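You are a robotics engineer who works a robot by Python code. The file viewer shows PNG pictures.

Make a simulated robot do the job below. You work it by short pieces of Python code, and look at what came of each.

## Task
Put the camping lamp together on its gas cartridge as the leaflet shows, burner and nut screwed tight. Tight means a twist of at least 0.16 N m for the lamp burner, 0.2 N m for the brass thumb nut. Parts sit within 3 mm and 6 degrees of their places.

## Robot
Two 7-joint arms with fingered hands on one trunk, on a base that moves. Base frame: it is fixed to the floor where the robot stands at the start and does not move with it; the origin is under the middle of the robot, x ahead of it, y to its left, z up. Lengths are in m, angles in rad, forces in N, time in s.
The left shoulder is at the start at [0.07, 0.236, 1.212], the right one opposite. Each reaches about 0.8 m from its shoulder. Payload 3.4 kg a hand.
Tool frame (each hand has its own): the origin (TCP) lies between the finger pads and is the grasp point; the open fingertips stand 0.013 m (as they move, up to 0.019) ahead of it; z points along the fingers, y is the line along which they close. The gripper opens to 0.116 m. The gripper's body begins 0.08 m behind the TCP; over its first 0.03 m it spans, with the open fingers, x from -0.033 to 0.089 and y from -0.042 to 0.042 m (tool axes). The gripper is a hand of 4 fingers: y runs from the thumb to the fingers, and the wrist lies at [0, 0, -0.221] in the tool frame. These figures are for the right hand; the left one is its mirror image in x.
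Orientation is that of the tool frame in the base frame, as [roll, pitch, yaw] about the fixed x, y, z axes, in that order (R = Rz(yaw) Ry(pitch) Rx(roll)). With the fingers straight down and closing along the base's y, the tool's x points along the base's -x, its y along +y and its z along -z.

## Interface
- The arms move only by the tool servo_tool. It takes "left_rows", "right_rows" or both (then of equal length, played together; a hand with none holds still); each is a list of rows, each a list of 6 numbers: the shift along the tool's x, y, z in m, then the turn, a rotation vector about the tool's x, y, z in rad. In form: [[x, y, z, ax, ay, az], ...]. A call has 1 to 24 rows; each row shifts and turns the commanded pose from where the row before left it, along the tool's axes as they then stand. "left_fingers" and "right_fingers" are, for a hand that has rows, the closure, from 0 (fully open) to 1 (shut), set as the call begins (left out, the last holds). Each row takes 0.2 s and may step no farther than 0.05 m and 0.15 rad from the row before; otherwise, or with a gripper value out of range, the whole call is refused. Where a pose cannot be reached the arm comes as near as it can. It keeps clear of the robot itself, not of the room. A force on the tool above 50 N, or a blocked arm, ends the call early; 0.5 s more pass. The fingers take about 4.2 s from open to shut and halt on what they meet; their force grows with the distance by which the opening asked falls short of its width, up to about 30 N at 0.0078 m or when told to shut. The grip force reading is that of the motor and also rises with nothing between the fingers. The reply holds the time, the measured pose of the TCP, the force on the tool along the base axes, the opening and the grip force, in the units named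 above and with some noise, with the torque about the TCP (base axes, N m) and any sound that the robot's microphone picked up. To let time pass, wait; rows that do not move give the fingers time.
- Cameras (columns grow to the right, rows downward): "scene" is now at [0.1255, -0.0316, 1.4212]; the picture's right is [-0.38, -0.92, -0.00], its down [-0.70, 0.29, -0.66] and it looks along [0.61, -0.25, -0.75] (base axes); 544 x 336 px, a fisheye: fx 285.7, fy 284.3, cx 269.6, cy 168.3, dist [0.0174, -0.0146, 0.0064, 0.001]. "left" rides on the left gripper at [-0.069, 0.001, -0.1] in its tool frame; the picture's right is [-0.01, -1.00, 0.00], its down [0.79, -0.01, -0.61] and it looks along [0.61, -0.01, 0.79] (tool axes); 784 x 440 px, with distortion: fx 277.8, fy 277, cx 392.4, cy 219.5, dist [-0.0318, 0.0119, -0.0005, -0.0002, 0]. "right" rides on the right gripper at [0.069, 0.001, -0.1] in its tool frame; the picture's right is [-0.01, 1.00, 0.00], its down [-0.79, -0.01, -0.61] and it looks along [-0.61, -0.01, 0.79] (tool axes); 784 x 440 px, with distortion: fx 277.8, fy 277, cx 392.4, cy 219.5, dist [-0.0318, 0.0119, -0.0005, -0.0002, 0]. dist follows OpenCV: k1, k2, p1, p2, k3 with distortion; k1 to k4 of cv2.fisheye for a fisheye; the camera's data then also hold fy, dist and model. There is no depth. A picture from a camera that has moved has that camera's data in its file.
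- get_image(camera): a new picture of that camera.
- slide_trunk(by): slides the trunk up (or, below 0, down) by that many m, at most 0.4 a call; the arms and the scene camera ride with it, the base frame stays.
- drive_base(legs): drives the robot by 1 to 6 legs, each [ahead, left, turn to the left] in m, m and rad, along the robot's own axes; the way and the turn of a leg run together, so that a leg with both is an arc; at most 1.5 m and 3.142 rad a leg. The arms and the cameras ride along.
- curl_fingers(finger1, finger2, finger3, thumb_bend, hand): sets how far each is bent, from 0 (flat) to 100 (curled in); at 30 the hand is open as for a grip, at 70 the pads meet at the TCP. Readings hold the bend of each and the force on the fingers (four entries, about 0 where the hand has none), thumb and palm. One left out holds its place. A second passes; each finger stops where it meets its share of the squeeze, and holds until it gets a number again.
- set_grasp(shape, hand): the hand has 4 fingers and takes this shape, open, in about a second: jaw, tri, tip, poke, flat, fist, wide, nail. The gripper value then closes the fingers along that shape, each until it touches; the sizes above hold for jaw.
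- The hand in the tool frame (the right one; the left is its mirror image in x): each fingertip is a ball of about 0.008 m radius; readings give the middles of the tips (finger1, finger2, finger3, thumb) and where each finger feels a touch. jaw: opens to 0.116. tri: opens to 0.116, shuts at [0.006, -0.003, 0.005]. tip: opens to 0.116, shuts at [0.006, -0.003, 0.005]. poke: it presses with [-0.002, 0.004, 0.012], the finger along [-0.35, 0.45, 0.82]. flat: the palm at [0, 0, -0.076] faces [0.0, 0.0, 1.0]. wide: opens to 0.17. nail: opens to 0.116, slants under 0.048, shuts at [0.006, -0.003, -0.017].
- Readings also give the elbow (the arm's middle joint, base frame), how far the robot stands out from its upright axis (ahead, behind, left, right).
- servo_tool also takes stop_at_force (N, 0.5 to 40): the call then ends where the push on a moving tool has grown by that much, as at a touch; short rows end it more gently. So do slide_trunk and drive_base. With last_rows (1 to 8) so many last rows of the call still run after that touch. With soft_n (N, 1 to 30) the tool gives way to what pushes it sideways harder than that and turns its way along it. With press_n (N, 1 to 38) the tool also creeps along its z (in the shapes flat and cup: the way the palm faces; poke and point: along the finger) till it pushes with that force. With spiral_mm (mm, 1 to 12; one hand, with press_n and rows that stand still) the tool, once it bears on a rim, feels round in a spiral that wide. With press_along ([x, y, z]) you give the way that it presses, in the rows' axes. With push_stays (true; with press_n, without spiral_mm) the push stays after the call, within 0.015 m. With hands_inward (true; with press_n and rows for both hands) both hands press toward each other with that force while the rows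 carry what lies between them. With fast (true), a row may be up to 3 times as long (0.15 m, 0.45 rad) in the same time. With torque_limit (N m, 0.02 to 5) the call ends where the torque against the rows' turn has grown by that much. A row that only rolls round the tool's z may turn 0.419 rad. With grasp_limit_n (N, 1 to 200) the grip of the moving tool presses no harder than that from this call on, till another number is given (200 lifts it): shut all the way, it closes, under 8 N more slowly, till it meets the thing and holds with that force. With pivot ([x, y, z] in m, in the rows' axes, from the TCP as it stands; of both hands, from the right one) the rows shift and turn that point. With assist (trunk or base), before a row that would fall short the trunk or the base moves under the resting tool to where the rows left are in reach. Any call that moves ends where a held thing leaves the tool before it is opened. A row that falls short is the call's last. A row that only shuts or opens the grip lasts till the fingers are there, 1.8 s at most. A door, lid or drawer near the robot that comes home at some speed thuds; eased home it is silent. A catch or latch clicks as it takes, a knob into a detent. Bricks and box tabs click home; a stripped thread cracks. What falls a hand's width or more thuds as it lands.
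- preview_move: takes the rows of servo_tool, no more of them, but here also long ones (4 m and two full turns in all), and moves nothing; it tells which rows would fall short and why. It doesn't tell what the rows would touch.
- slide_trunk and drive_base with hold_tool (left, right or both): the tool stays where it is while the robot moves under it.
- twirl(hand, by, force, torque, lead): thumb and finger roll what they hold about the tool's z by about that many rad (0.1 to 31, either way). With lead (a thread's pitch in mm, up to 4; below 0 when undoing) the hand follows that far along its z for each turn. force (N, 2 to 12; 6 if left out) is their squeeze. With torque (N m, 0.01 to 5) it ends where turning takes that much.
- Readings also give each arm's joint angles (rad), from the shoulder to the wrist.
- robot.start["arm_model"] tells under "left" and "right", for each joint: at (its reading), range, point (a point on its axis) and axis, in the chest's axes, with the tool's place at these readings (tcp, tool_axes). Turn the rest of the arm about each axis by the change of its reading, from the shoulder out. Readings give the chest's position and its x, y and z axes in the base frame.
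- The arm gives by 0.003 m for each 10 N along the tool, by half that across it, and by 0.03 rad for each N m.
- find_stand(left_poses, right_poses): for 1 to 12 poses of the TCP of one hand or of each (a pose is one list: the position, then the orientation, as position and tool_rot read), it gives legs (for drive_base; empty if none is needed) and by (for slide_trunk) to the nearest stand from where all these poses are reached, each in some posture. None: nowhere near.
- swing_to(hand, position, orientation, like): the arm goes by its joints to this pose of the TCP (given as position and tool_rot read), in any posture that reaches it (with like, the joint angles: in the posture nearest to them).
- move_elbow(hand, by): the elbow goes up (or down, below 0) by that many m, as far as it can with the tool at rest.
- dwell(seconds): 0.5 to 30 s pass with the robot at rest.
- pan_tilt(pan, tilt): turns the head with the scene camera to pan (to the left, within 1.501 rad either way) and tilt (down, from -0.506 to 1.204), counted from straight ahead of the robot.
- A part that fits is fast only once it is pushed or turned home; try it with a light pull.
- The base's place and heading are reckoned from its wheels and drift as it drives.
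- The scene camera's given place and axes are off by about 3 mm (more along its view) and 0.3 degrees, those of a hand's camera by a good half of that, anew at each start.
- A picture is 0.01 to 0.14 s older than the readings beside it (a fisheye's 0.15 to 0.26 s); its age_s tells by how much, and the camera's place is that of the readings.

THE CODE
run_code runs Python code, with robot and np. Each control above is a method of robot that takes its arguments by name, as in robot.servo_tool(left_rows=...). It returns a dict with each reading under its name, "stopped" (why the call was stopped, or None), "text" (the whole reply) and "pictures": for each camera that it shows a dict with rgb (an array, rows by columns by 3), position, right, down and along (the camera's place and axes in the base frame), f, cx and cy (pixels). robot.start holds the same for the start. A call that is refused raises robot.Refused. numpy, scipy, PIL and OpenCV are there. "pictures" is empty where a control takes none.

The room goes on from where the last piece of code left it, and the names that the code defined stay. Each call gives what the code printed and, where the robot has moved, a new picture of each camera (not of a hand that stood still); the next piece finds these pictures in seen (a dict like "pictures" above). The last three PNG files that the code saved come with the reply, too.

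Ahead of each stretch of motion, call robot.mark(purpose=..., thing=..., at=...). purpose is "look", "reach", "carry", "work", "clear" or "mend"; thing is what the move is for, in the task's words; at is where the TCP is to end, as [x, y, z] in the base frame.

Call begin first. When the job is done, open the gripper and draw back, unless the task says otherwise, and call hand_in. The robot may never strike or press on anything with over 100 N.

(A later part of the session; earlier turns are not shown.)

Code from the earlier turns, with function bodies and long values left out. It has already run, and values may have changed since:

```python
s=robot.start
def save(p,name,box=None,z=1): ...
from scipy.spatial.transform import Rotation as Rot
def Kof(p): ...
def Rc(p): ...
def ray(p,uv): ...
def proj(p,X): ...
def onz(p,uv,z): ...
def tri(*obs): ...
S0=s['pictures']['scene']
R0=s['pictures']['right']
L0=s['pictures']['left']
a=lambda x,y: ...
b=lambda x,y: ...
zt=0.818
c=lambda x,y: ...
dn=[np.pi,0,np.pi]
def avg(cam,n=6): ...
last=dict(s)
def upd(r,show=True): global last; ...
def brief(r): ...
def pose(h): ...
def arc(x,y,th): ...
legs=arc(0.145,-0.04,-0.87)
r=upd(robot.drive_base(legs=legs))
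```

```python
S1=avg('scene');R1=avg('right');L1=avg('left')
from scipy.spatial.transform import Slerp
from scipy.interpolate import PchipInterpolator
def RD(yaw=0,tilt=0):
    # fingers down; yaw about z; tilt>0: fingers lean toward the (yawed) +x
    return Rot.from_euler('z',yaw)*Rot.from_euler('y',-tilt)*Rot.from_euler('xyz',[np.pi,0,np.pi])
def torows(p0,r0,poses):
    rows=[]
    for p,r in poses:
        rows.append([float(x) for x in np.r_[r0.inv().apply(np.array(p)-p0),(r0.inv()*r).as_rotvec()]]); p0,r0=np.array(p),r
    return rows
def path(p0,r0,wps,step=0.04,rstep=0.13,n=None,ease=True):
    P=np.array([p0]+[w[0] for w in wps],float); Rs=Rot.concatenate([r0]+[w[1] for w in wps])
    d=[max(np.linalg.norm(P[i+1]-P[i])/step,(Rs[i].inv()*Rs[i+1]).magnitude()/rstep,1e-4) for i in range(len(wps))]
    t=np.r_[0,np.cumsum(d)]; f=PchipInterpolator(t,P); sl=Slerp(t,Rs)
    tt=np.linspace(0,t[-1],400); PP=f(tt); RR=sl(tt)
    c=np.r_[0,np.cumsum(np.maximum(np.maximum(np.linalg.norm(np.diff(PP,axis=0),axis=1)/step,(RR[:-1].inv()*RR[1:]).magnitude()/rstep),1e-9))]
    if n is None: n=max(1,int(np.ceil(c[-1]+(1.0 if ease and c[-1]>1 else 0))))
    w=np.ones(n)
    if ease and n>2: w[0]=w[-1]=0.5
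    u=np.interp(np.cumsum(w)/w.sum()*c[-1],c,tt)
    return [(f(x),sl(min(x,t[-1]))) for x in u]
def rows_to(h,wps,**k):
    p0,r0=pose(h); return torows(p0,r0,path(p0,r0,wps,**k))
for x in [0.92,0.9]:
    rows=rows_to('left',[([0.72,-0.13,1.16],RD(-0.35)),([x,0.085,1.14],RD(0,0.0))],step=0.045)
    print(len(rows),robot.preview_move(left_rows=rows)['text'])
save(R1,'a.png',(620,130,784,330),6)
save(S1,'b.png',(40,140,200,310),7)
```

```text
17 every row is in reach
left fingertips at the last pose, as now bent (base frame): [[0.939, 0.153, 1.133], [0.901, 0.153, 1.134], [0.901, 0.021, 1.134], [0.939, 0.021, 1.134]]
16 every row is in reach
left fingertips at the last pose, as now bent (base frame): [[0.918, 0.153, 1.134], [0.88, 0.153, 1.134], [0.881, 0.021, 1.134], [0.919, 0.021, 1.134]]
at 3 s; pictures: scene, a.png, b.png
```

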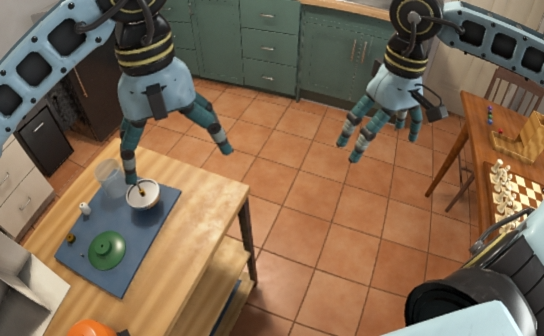

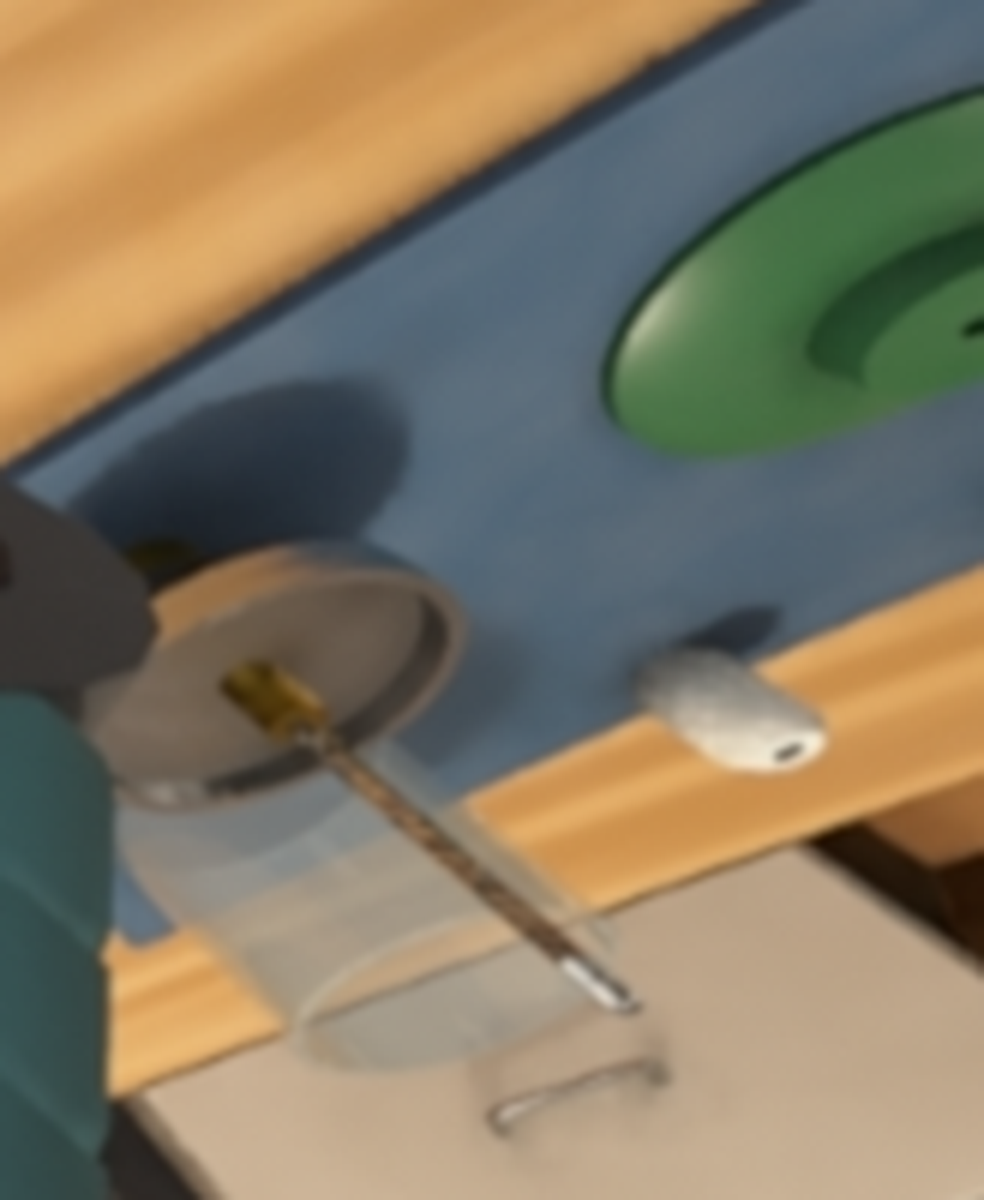

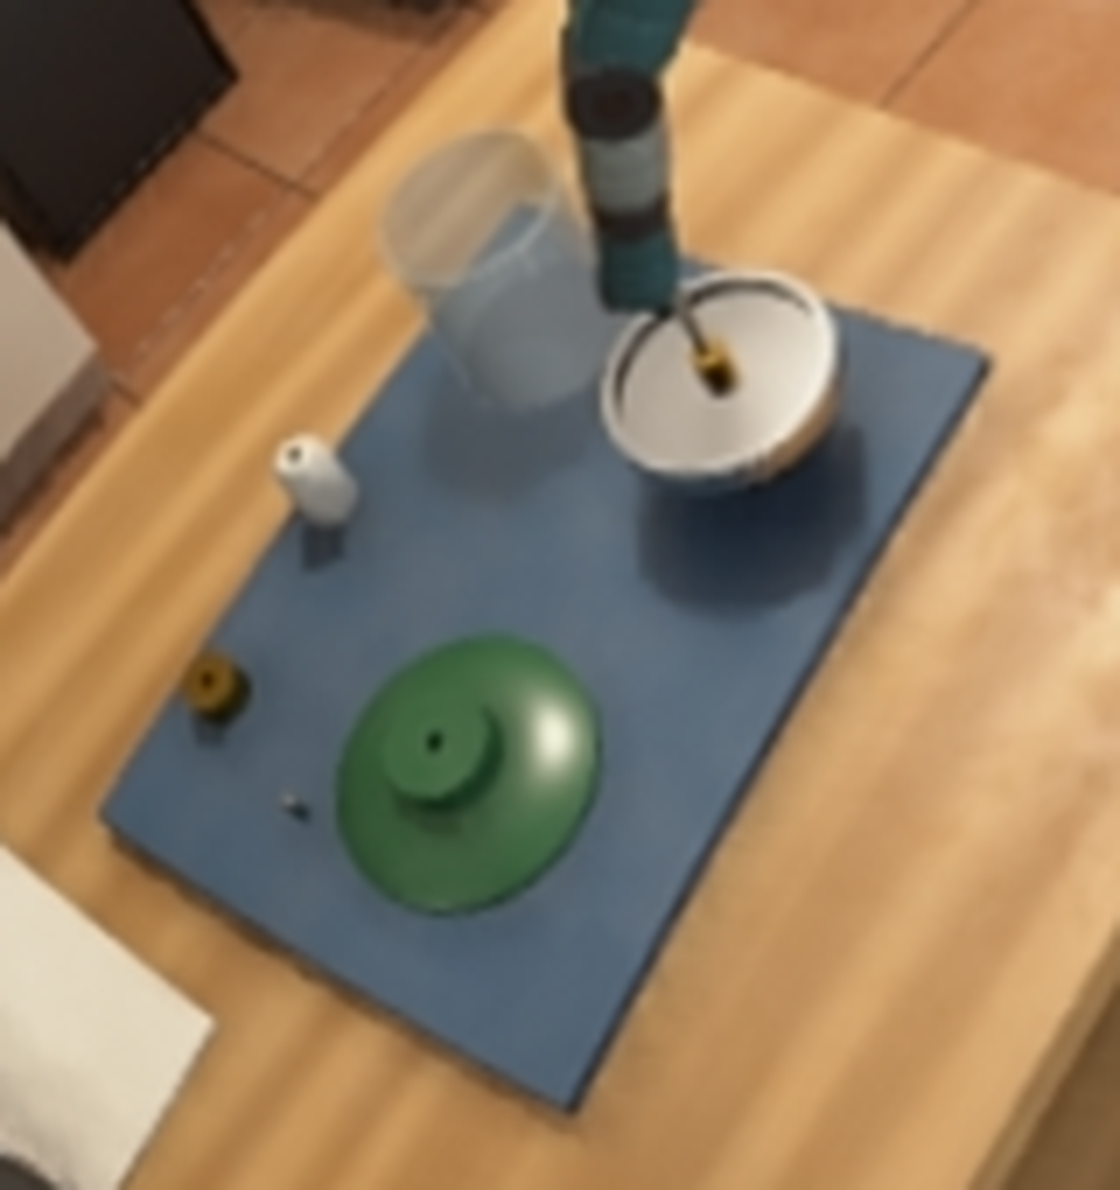

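```python
robot.mark(purpose='look',thing='leaflet',at=[0.92,0.085,1.14])
rows=rows_to('left',[([0.72,-0.13,1.16],RD(-0.35)),([0.92,0.085,1.14],RD(0,0.0))],step=0.045)
r=upd(robot.servo_tool(left_rows=rows))
L2=avg('left',10)
save(L2['rgb'][::-1,::-1].copy(),'a.png',None,2.5)
```

```text
t 8.0 stopped: None {"left joints allow a turn about the tool's z of": [1.571, -4.363]}
  L [0.9226 0.0857 1.1396] [-3.14  -0.002 -3.14 ] F [-0.7, 0.1, 0.4] T [0.04, 0.0, 0.01] gap 0.1158 grip 0.1 ff [0.0, 0.0, 0.0, 0.0, 0.1, 0.1] q [1.977, 1.133, -1.566, 0.548, -1.805, 1.909, -1.346]
  R [ 0.1411 -0.5303  1.1077] [ 3.141 -0.002  2.297] F [-1.0, -0.9, 0.5] T [-0.01, 0.03, -0.02] gap 0.1158 grip 0.1 ff [0.0, 0.0, 0.0, 0.2, 0.2, 0.0] q [0.002, 2.007, 0.222, 2.135, -1.086, 1.513, 2.171]
at 8 s; pictures: scene, left, a.png
```

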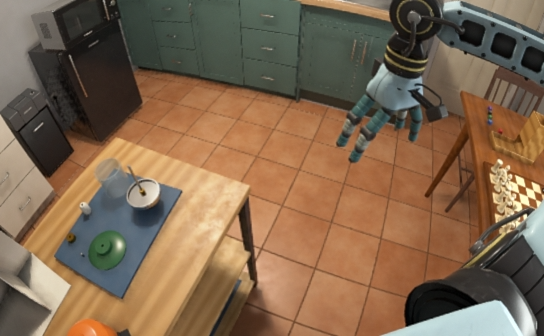

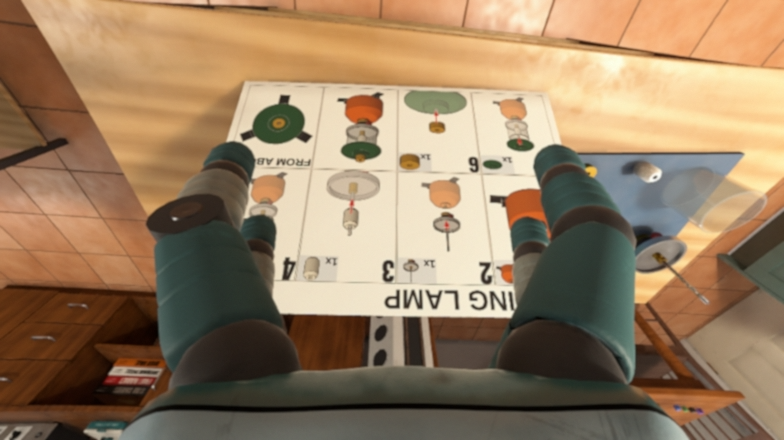

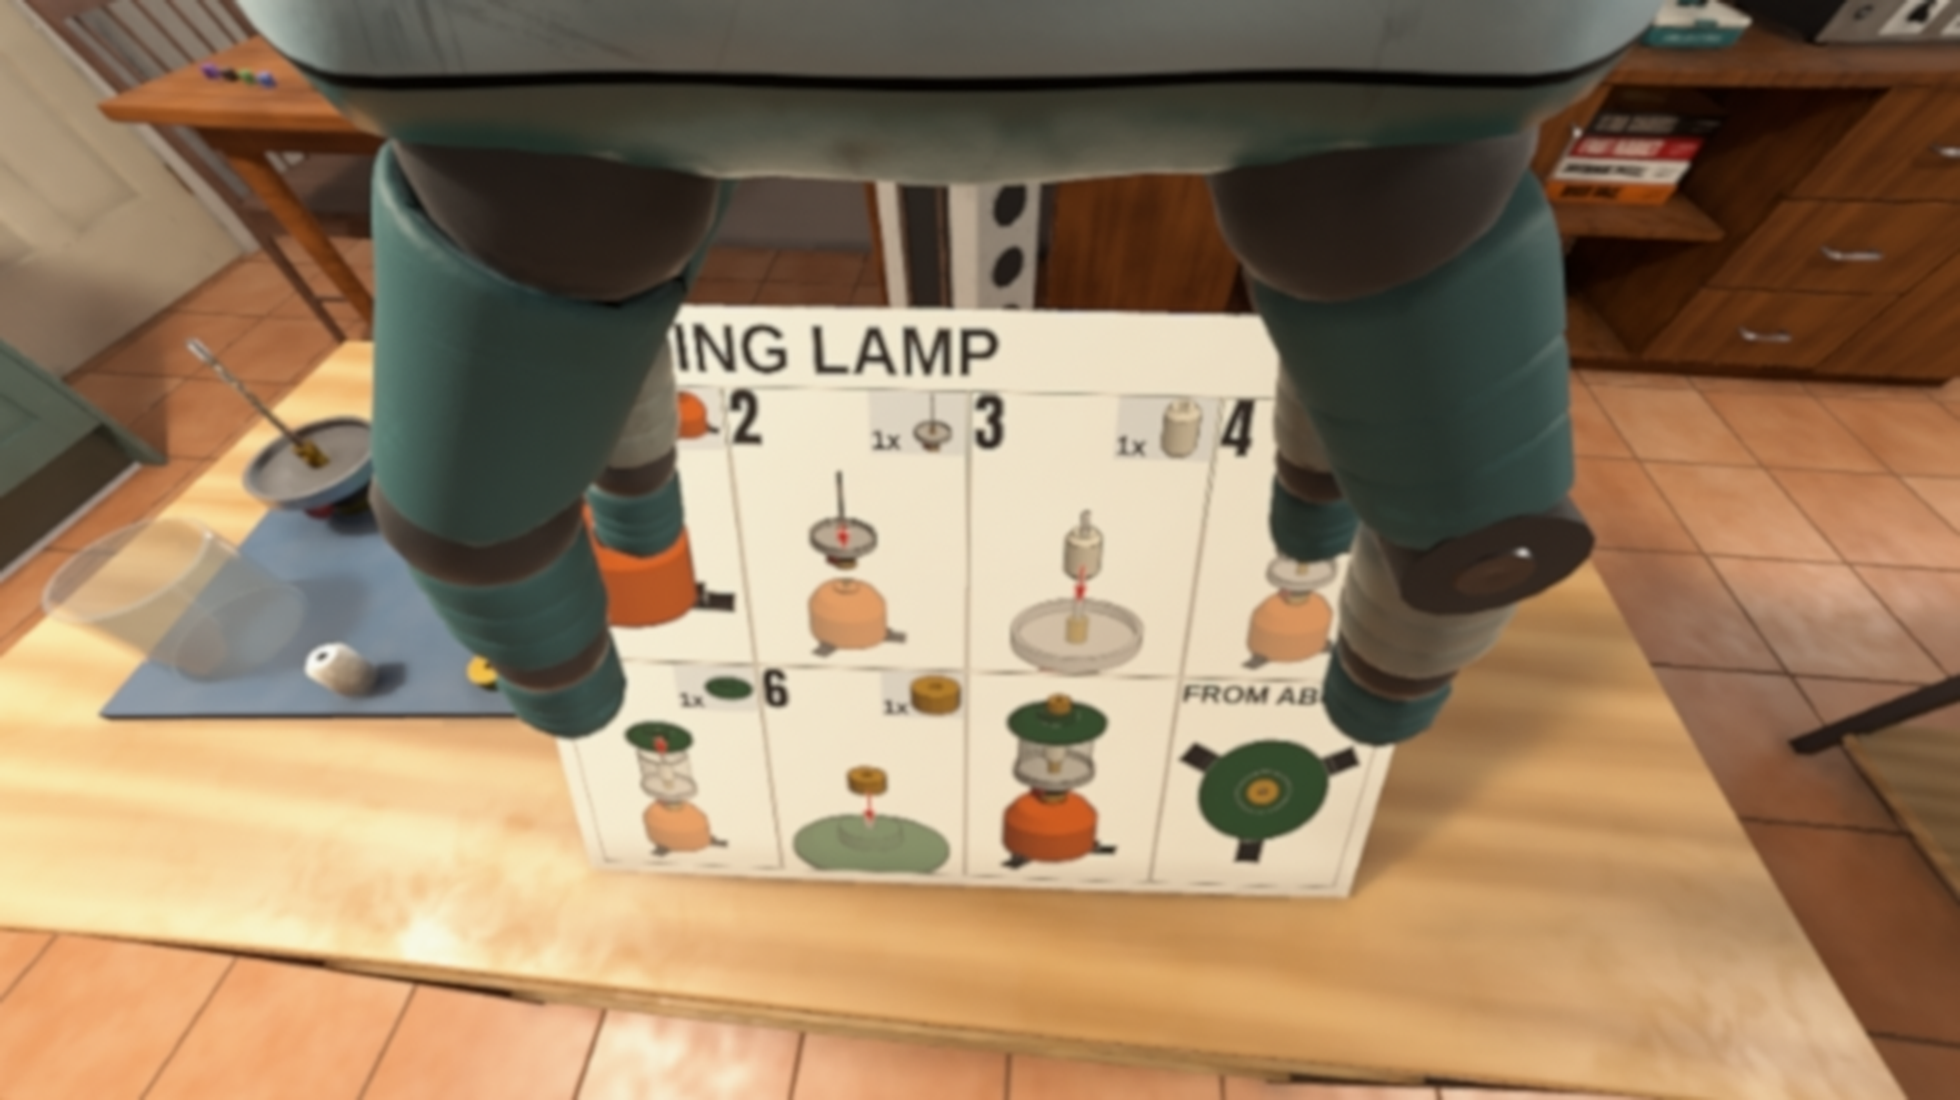

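```python
r=upd(robot.set_grasp(shape='wide',hand='left'))
print(r['left_fingertips'])
L3=avg('left',10); S2=avg('scene',10)
save(L3['rgb'][::-1,::-1].copy(),'a.png',(170,110,620,370),4)
save(L2['rgb'][::-1,::-1].copy(),'b.png',(0,120,220,300),7)
```

```text
t 8.9 stopped: None {}
  L [0.9225 0.0857 1.1397] [-3.14  -0.003 -3.14 ] F [0.2, 0.4, 0.2] T [-0.01, -0.01, -0.03] gap 0.1686 grip 0.0 ff [0.0, 0.1, 0.0, 0.1, 0.1, 0.1] q [1.977, 1.133, -1.566, 0.55, -1.805, 1.909, -1.346]
  R [ 0.1411 -0.5304  1.1077] [ 3.141 -0.002  2.297] F [0.3, 0.8, 0.3] T [0.0, -0.07, 0.0] gap 0.1158 grip 0.1 ff [0.0, 0.1, 0.1, 0.0, 0.0, 0.1] q [0.002, 2.007, 0.222, 2.135, -1.086, 1.513, 2.171]
[[-0.0194, 0.0942, -0.013], [0.019, 0.094, -0.0126], [0.0187, -0.0941, -0.0133], [-0.0186, -0.0932, -0.0115]]
at 9 s; pictures: scene, left, a.png, b.png
```

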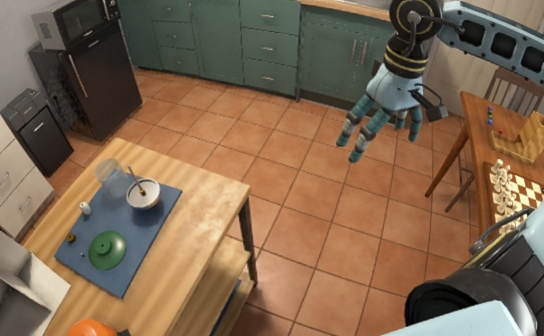

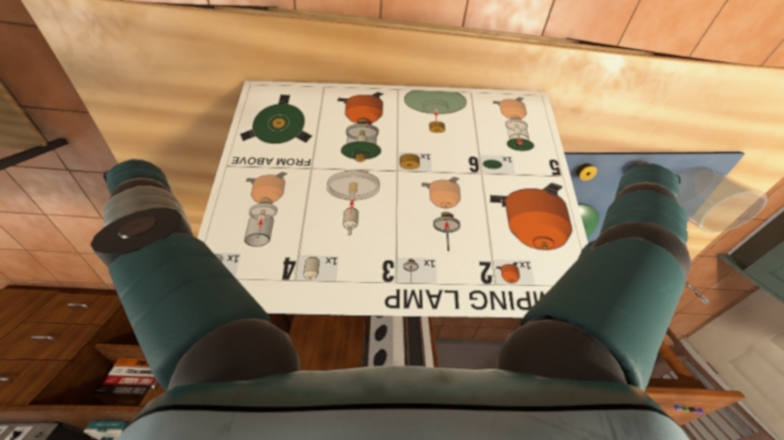

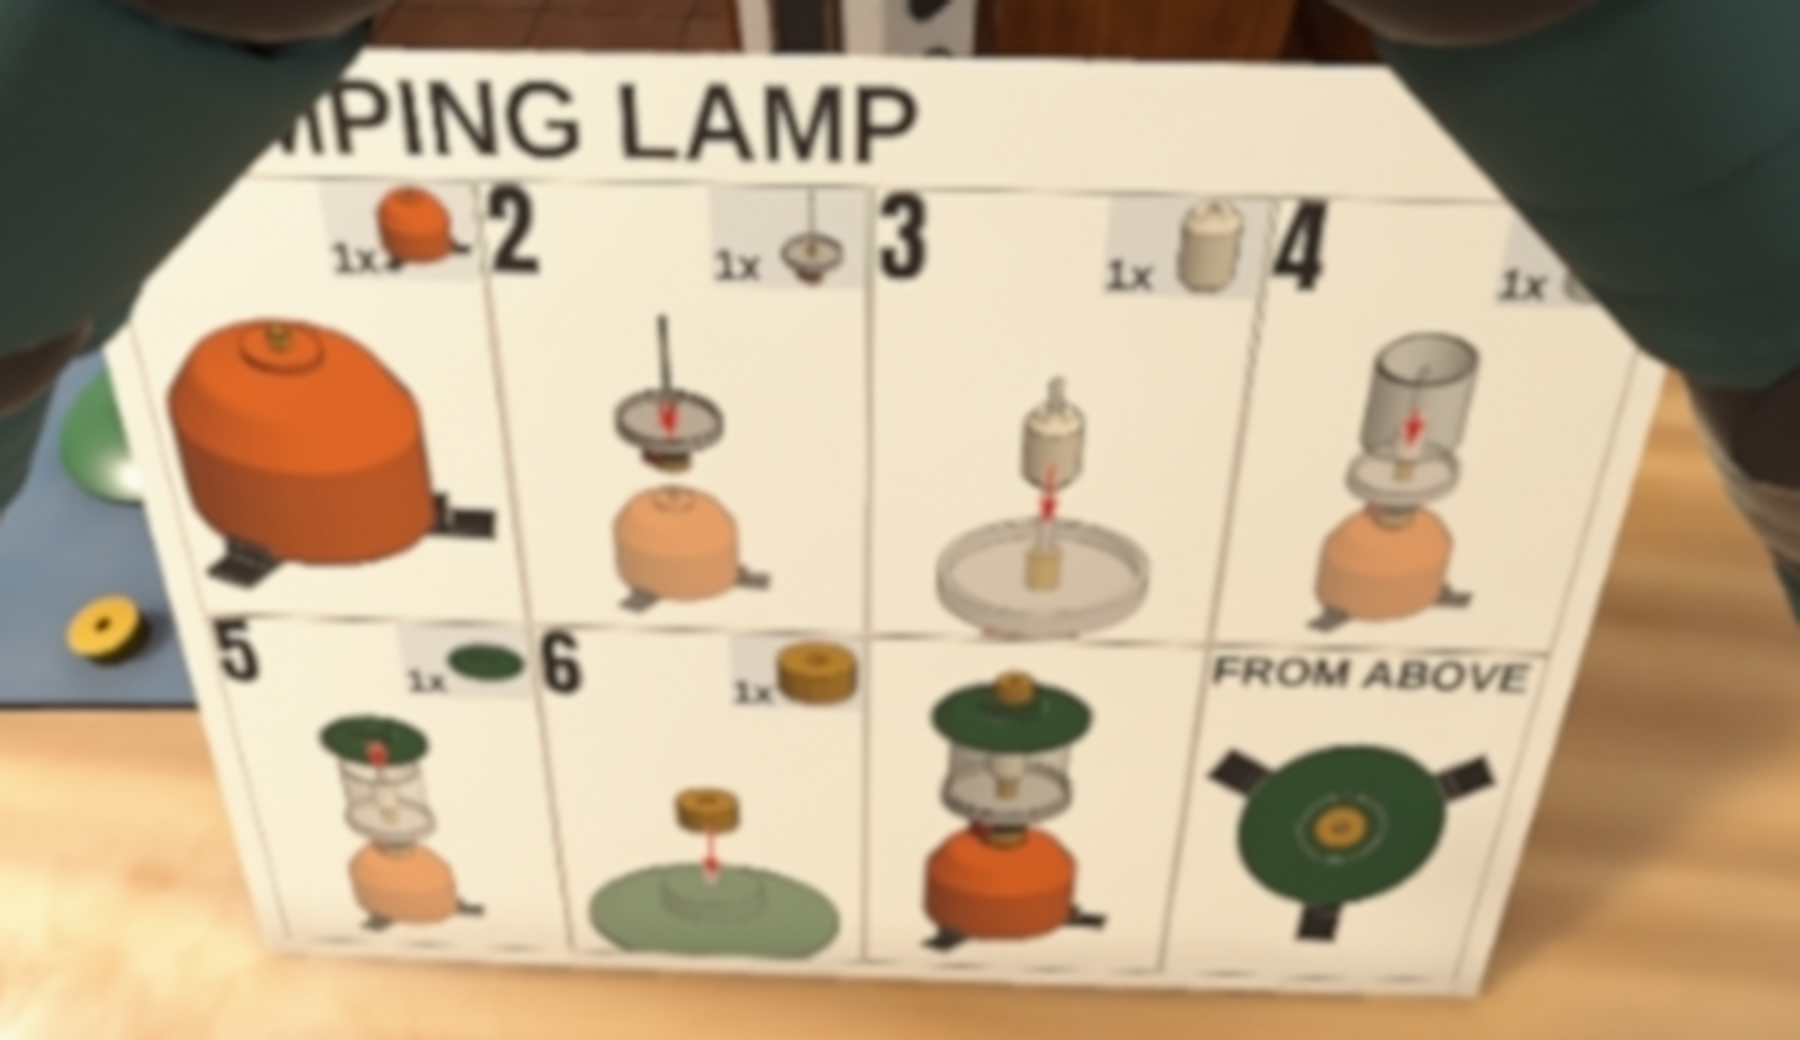

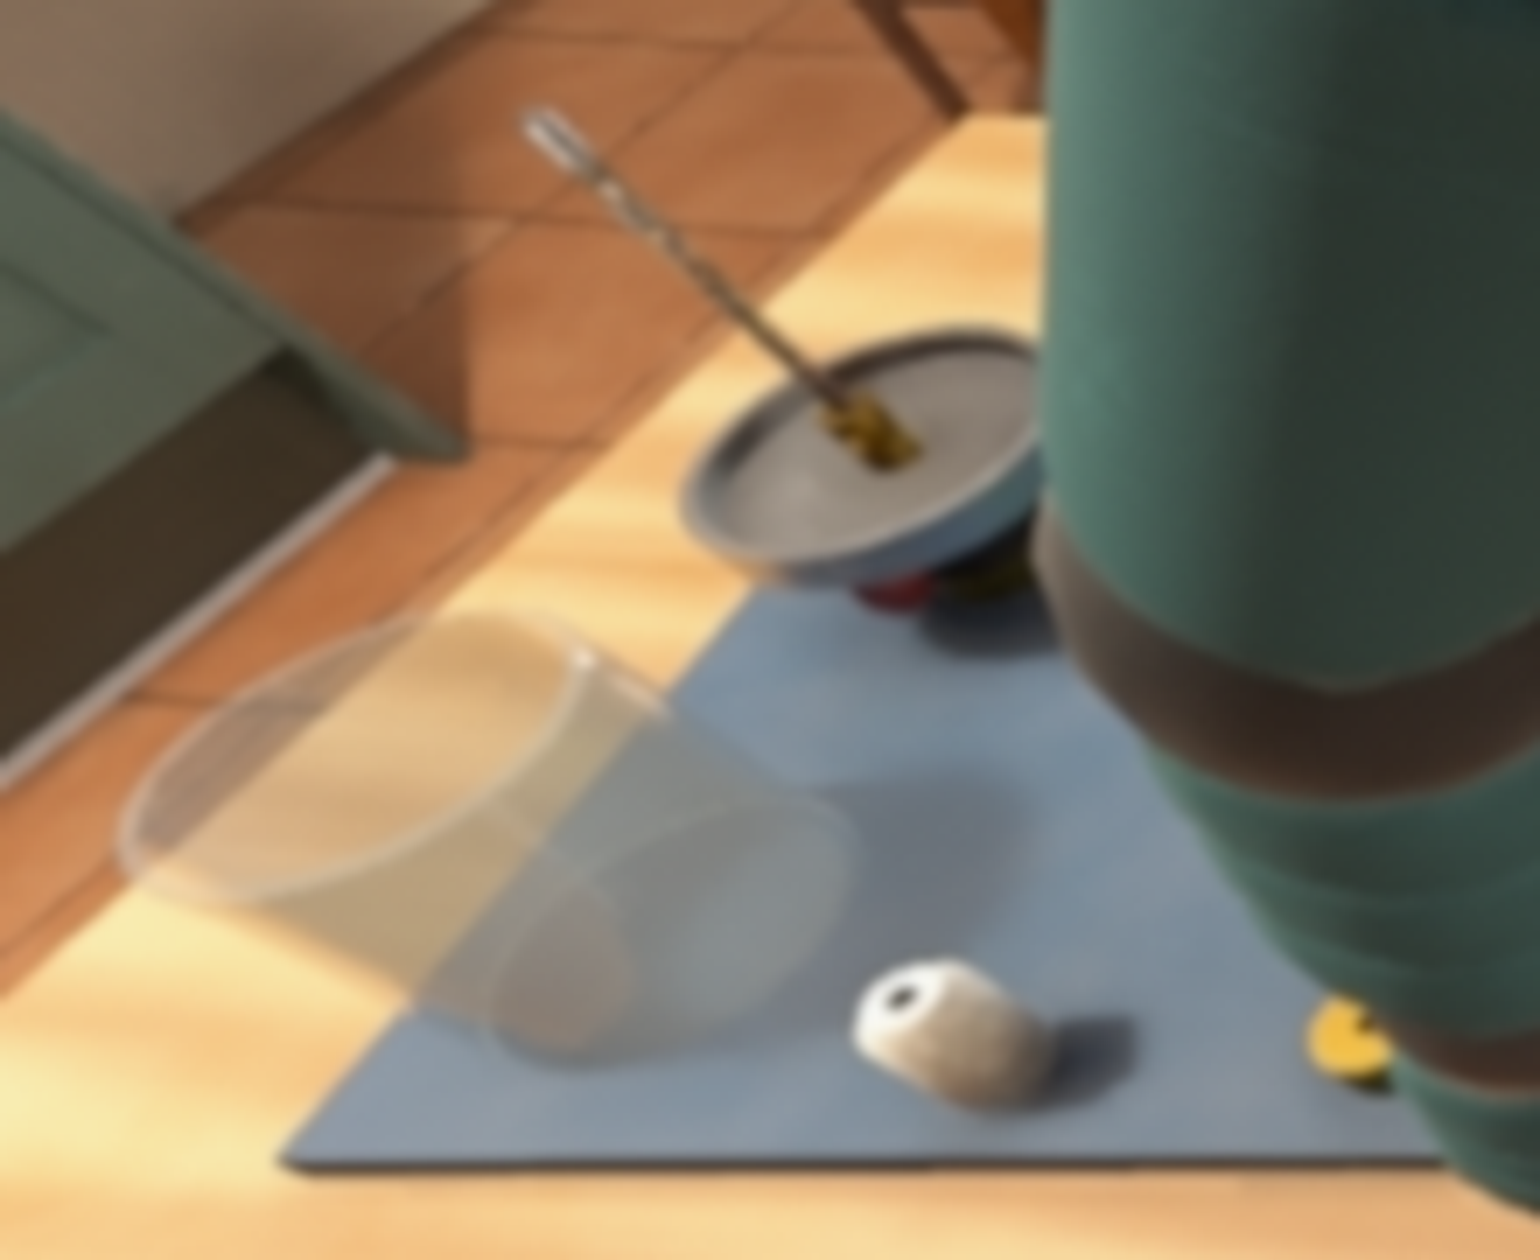

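```python
def Z(box,z): return lambda x,y:(box[0]+(x+.5)/z-.5,box[1]+(y+.5)/z-.5)
def ZF(box,z): 
    f=Z(box,z); return lambda x,y:(783-f(x,y)[0],439-f(x,y)[1])
l2=ZF((0,120),7); r1=Z((620,130),6); s1=Z((40,140),7); l3=ZF((170,110),4)
print('rodtop',*tri((L2,l2(533,117)),(R1,r1(628,1004))))
print('thread bottom',*tri((L2,l2(585,165)),(R1,r1(568,960))))
print('brass top',*tri((L2,l2(845,412)),(R1,r1(298,722)),(S1,s1(708,358))))
print('brass bot',*tri((L2,l2(893,450)),(R1,r1(248,680)),(S1,s1(722,380))))
print('mantle top',*tri((L2,l2(901,997)),(R1,r1(789,751)),(S1,s1(294,455))))
print('nut top',*tri((L3,l3(103,624)),(S1,s1(207,680))))
print('cap top',*tri((R1,r1(980,324)),(S1,s1(434,741))))
save(S2,'a.png',(80,145,180,225),12)
save(L3['rgb'][::-1,::-1].copy(),'b.png',(300,150,500,360),7)
save(L1,'c.png',(100,0,300,220),6)
```

```text
rodtop [ 0.6302 -0.4186  0.9805] [0.84, 0.64]
thread bottom [ 0.6301 -0.4193  0.9675] [1.2, 0.92]
brass top [ 0.6322 -0.4179  0.8896] [0.64, 1.01, 0.5]
brass bot [ 0.6314 -0.4182  0.8743] [1.12, 1.61, 1.06]
mantle top [ 0.793  -0.3235  0.8675] [1.1, 1.75, 0.77]
nut top [ 0.7851 -0.2324  0.846 ] [0.16, 0.08]
cap top [ 0.6668 -0.2554  0.854 ] [0.67, 0.42]
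at 9 s; pictures: a.png, b.png, c.png
```

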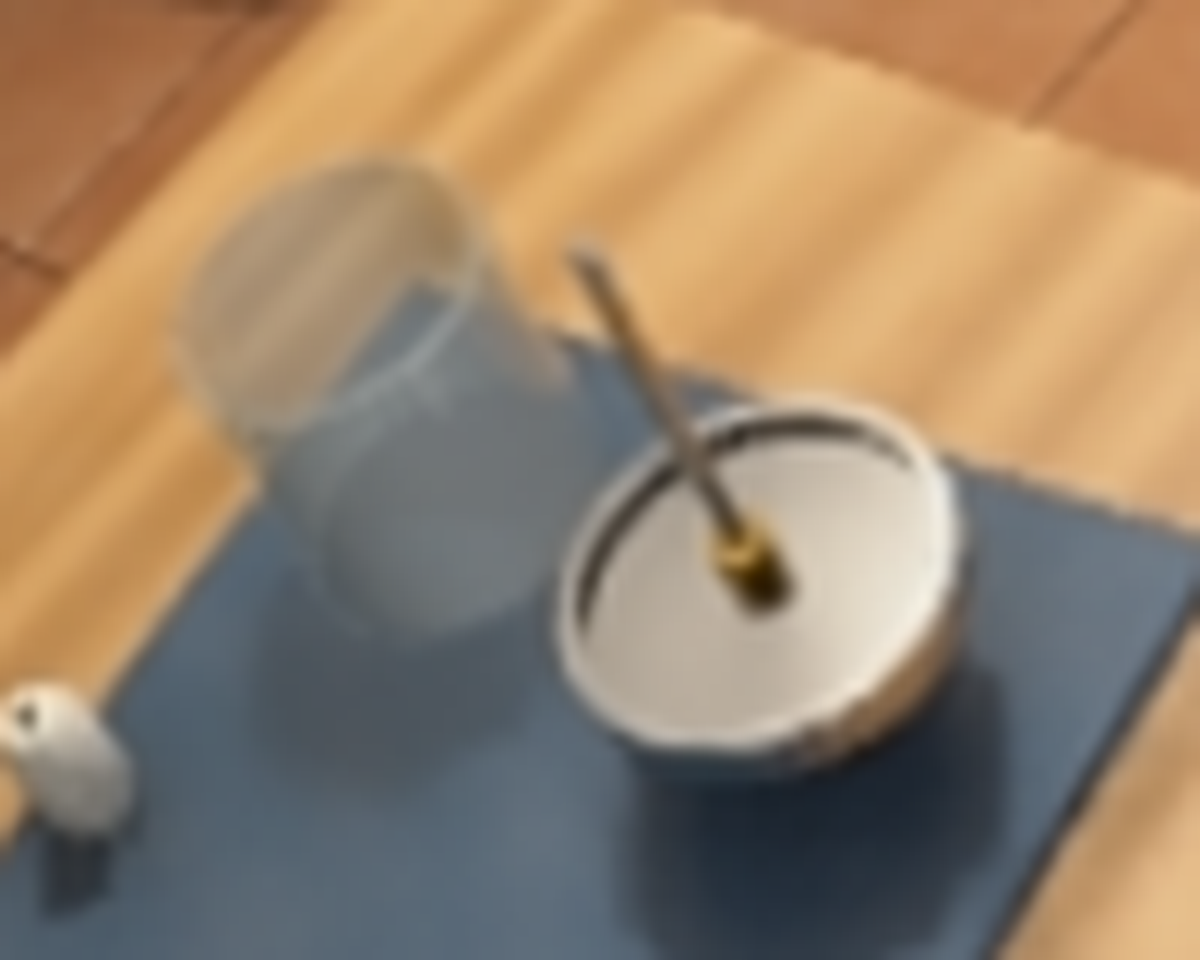

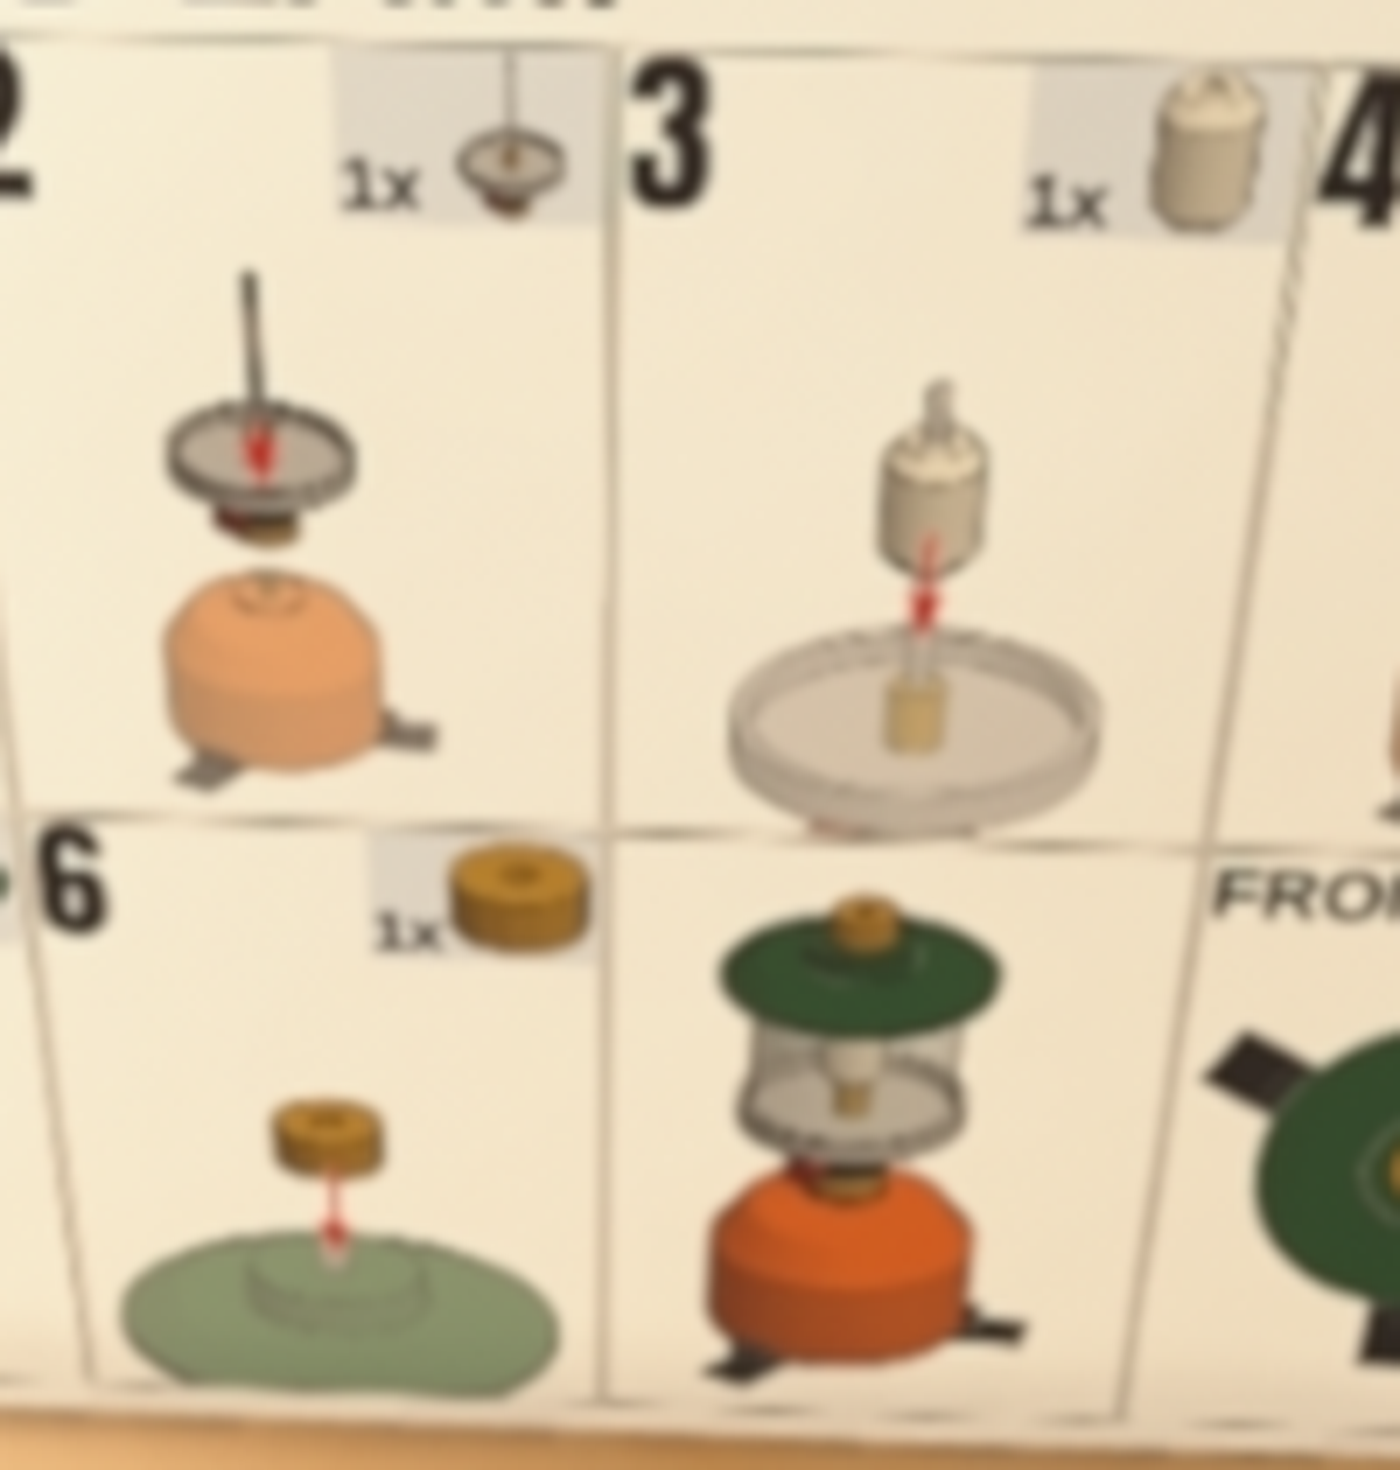

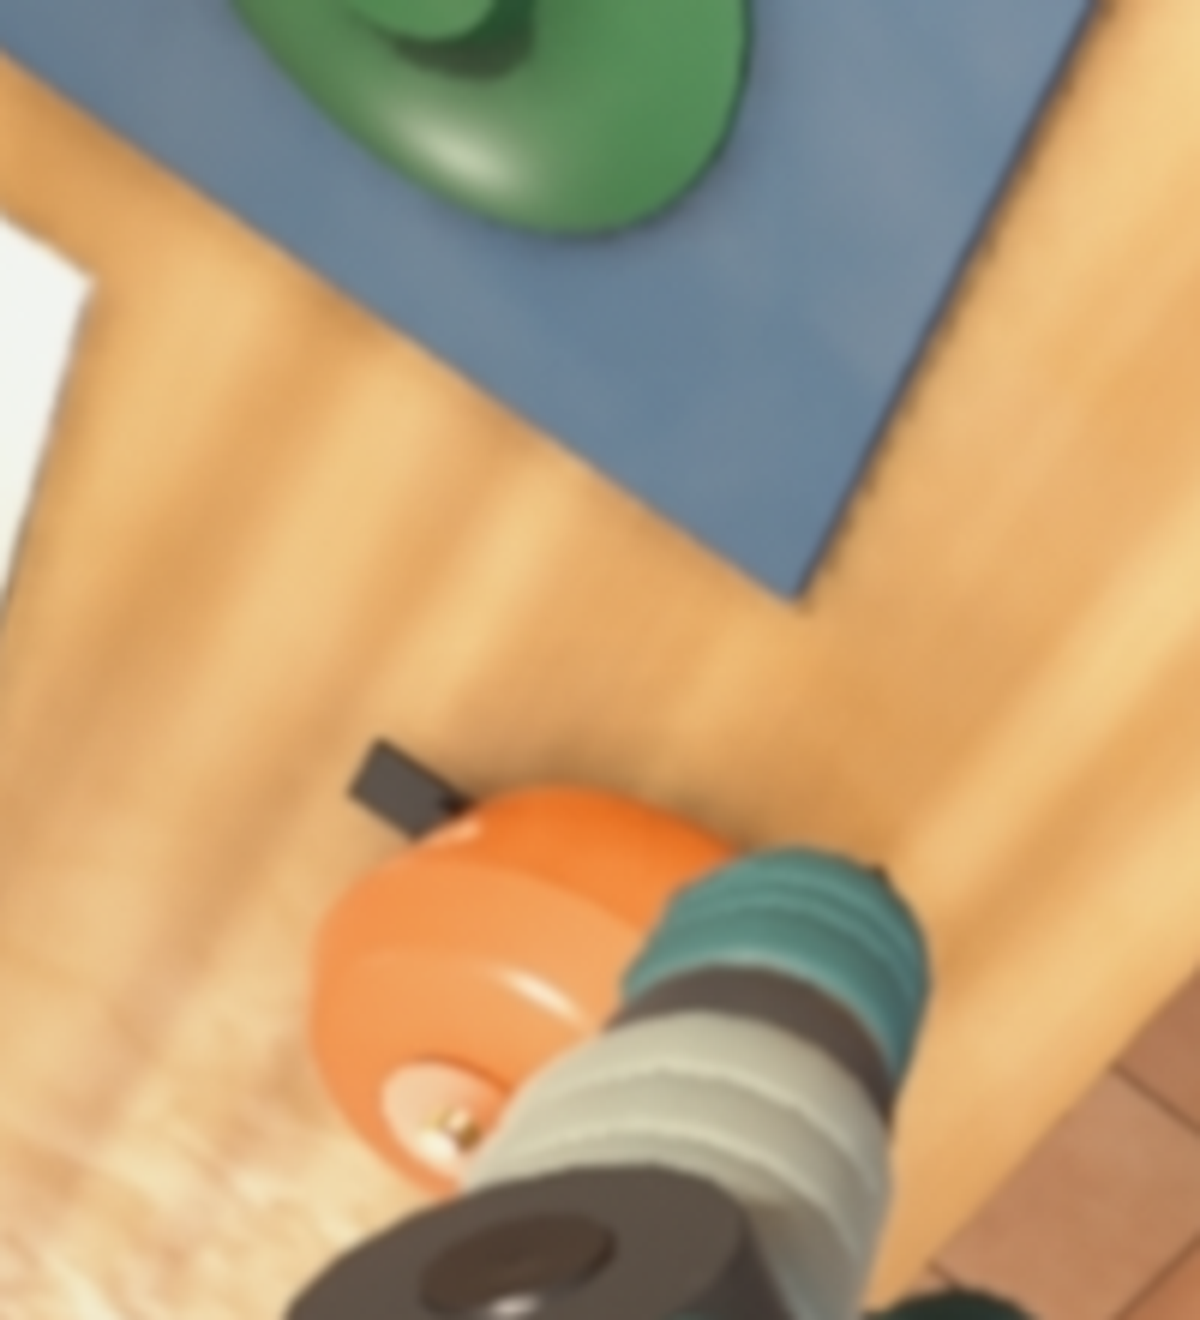

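```python
print('cart leg foot',onz(L2,(65,141),0))
print('mat corner',*tri((L1,Z((100,0),6)(790,601)),(S1,s1(572,1106))))
print('mat corner far r',*tri((L2,l2(279,1158)),(S2,Z((80,145),12)(415,283))))
print('stand corner',*tri((L1,Z((100,0),6)(92,277)),(S1,s1(215,1022))))
save(L1,'a.png',(0,200,260,440),5)
save(L0,'b.png',(0,0,300,440),3)
```

```text
cart leg foot [0.4896 1.6152 0.    ]
mat corner [ 0.5602 -0.1725  0.8292] [0.48, 0.27]
mat corner far r [ 0.816  -0.4804  0.8334] [2.38, 0.75]
stand corner [ 0.7115 -0.1277  0.8192] [2.59, 0.95]
at 9 s; pictures: a.png, b.png
```

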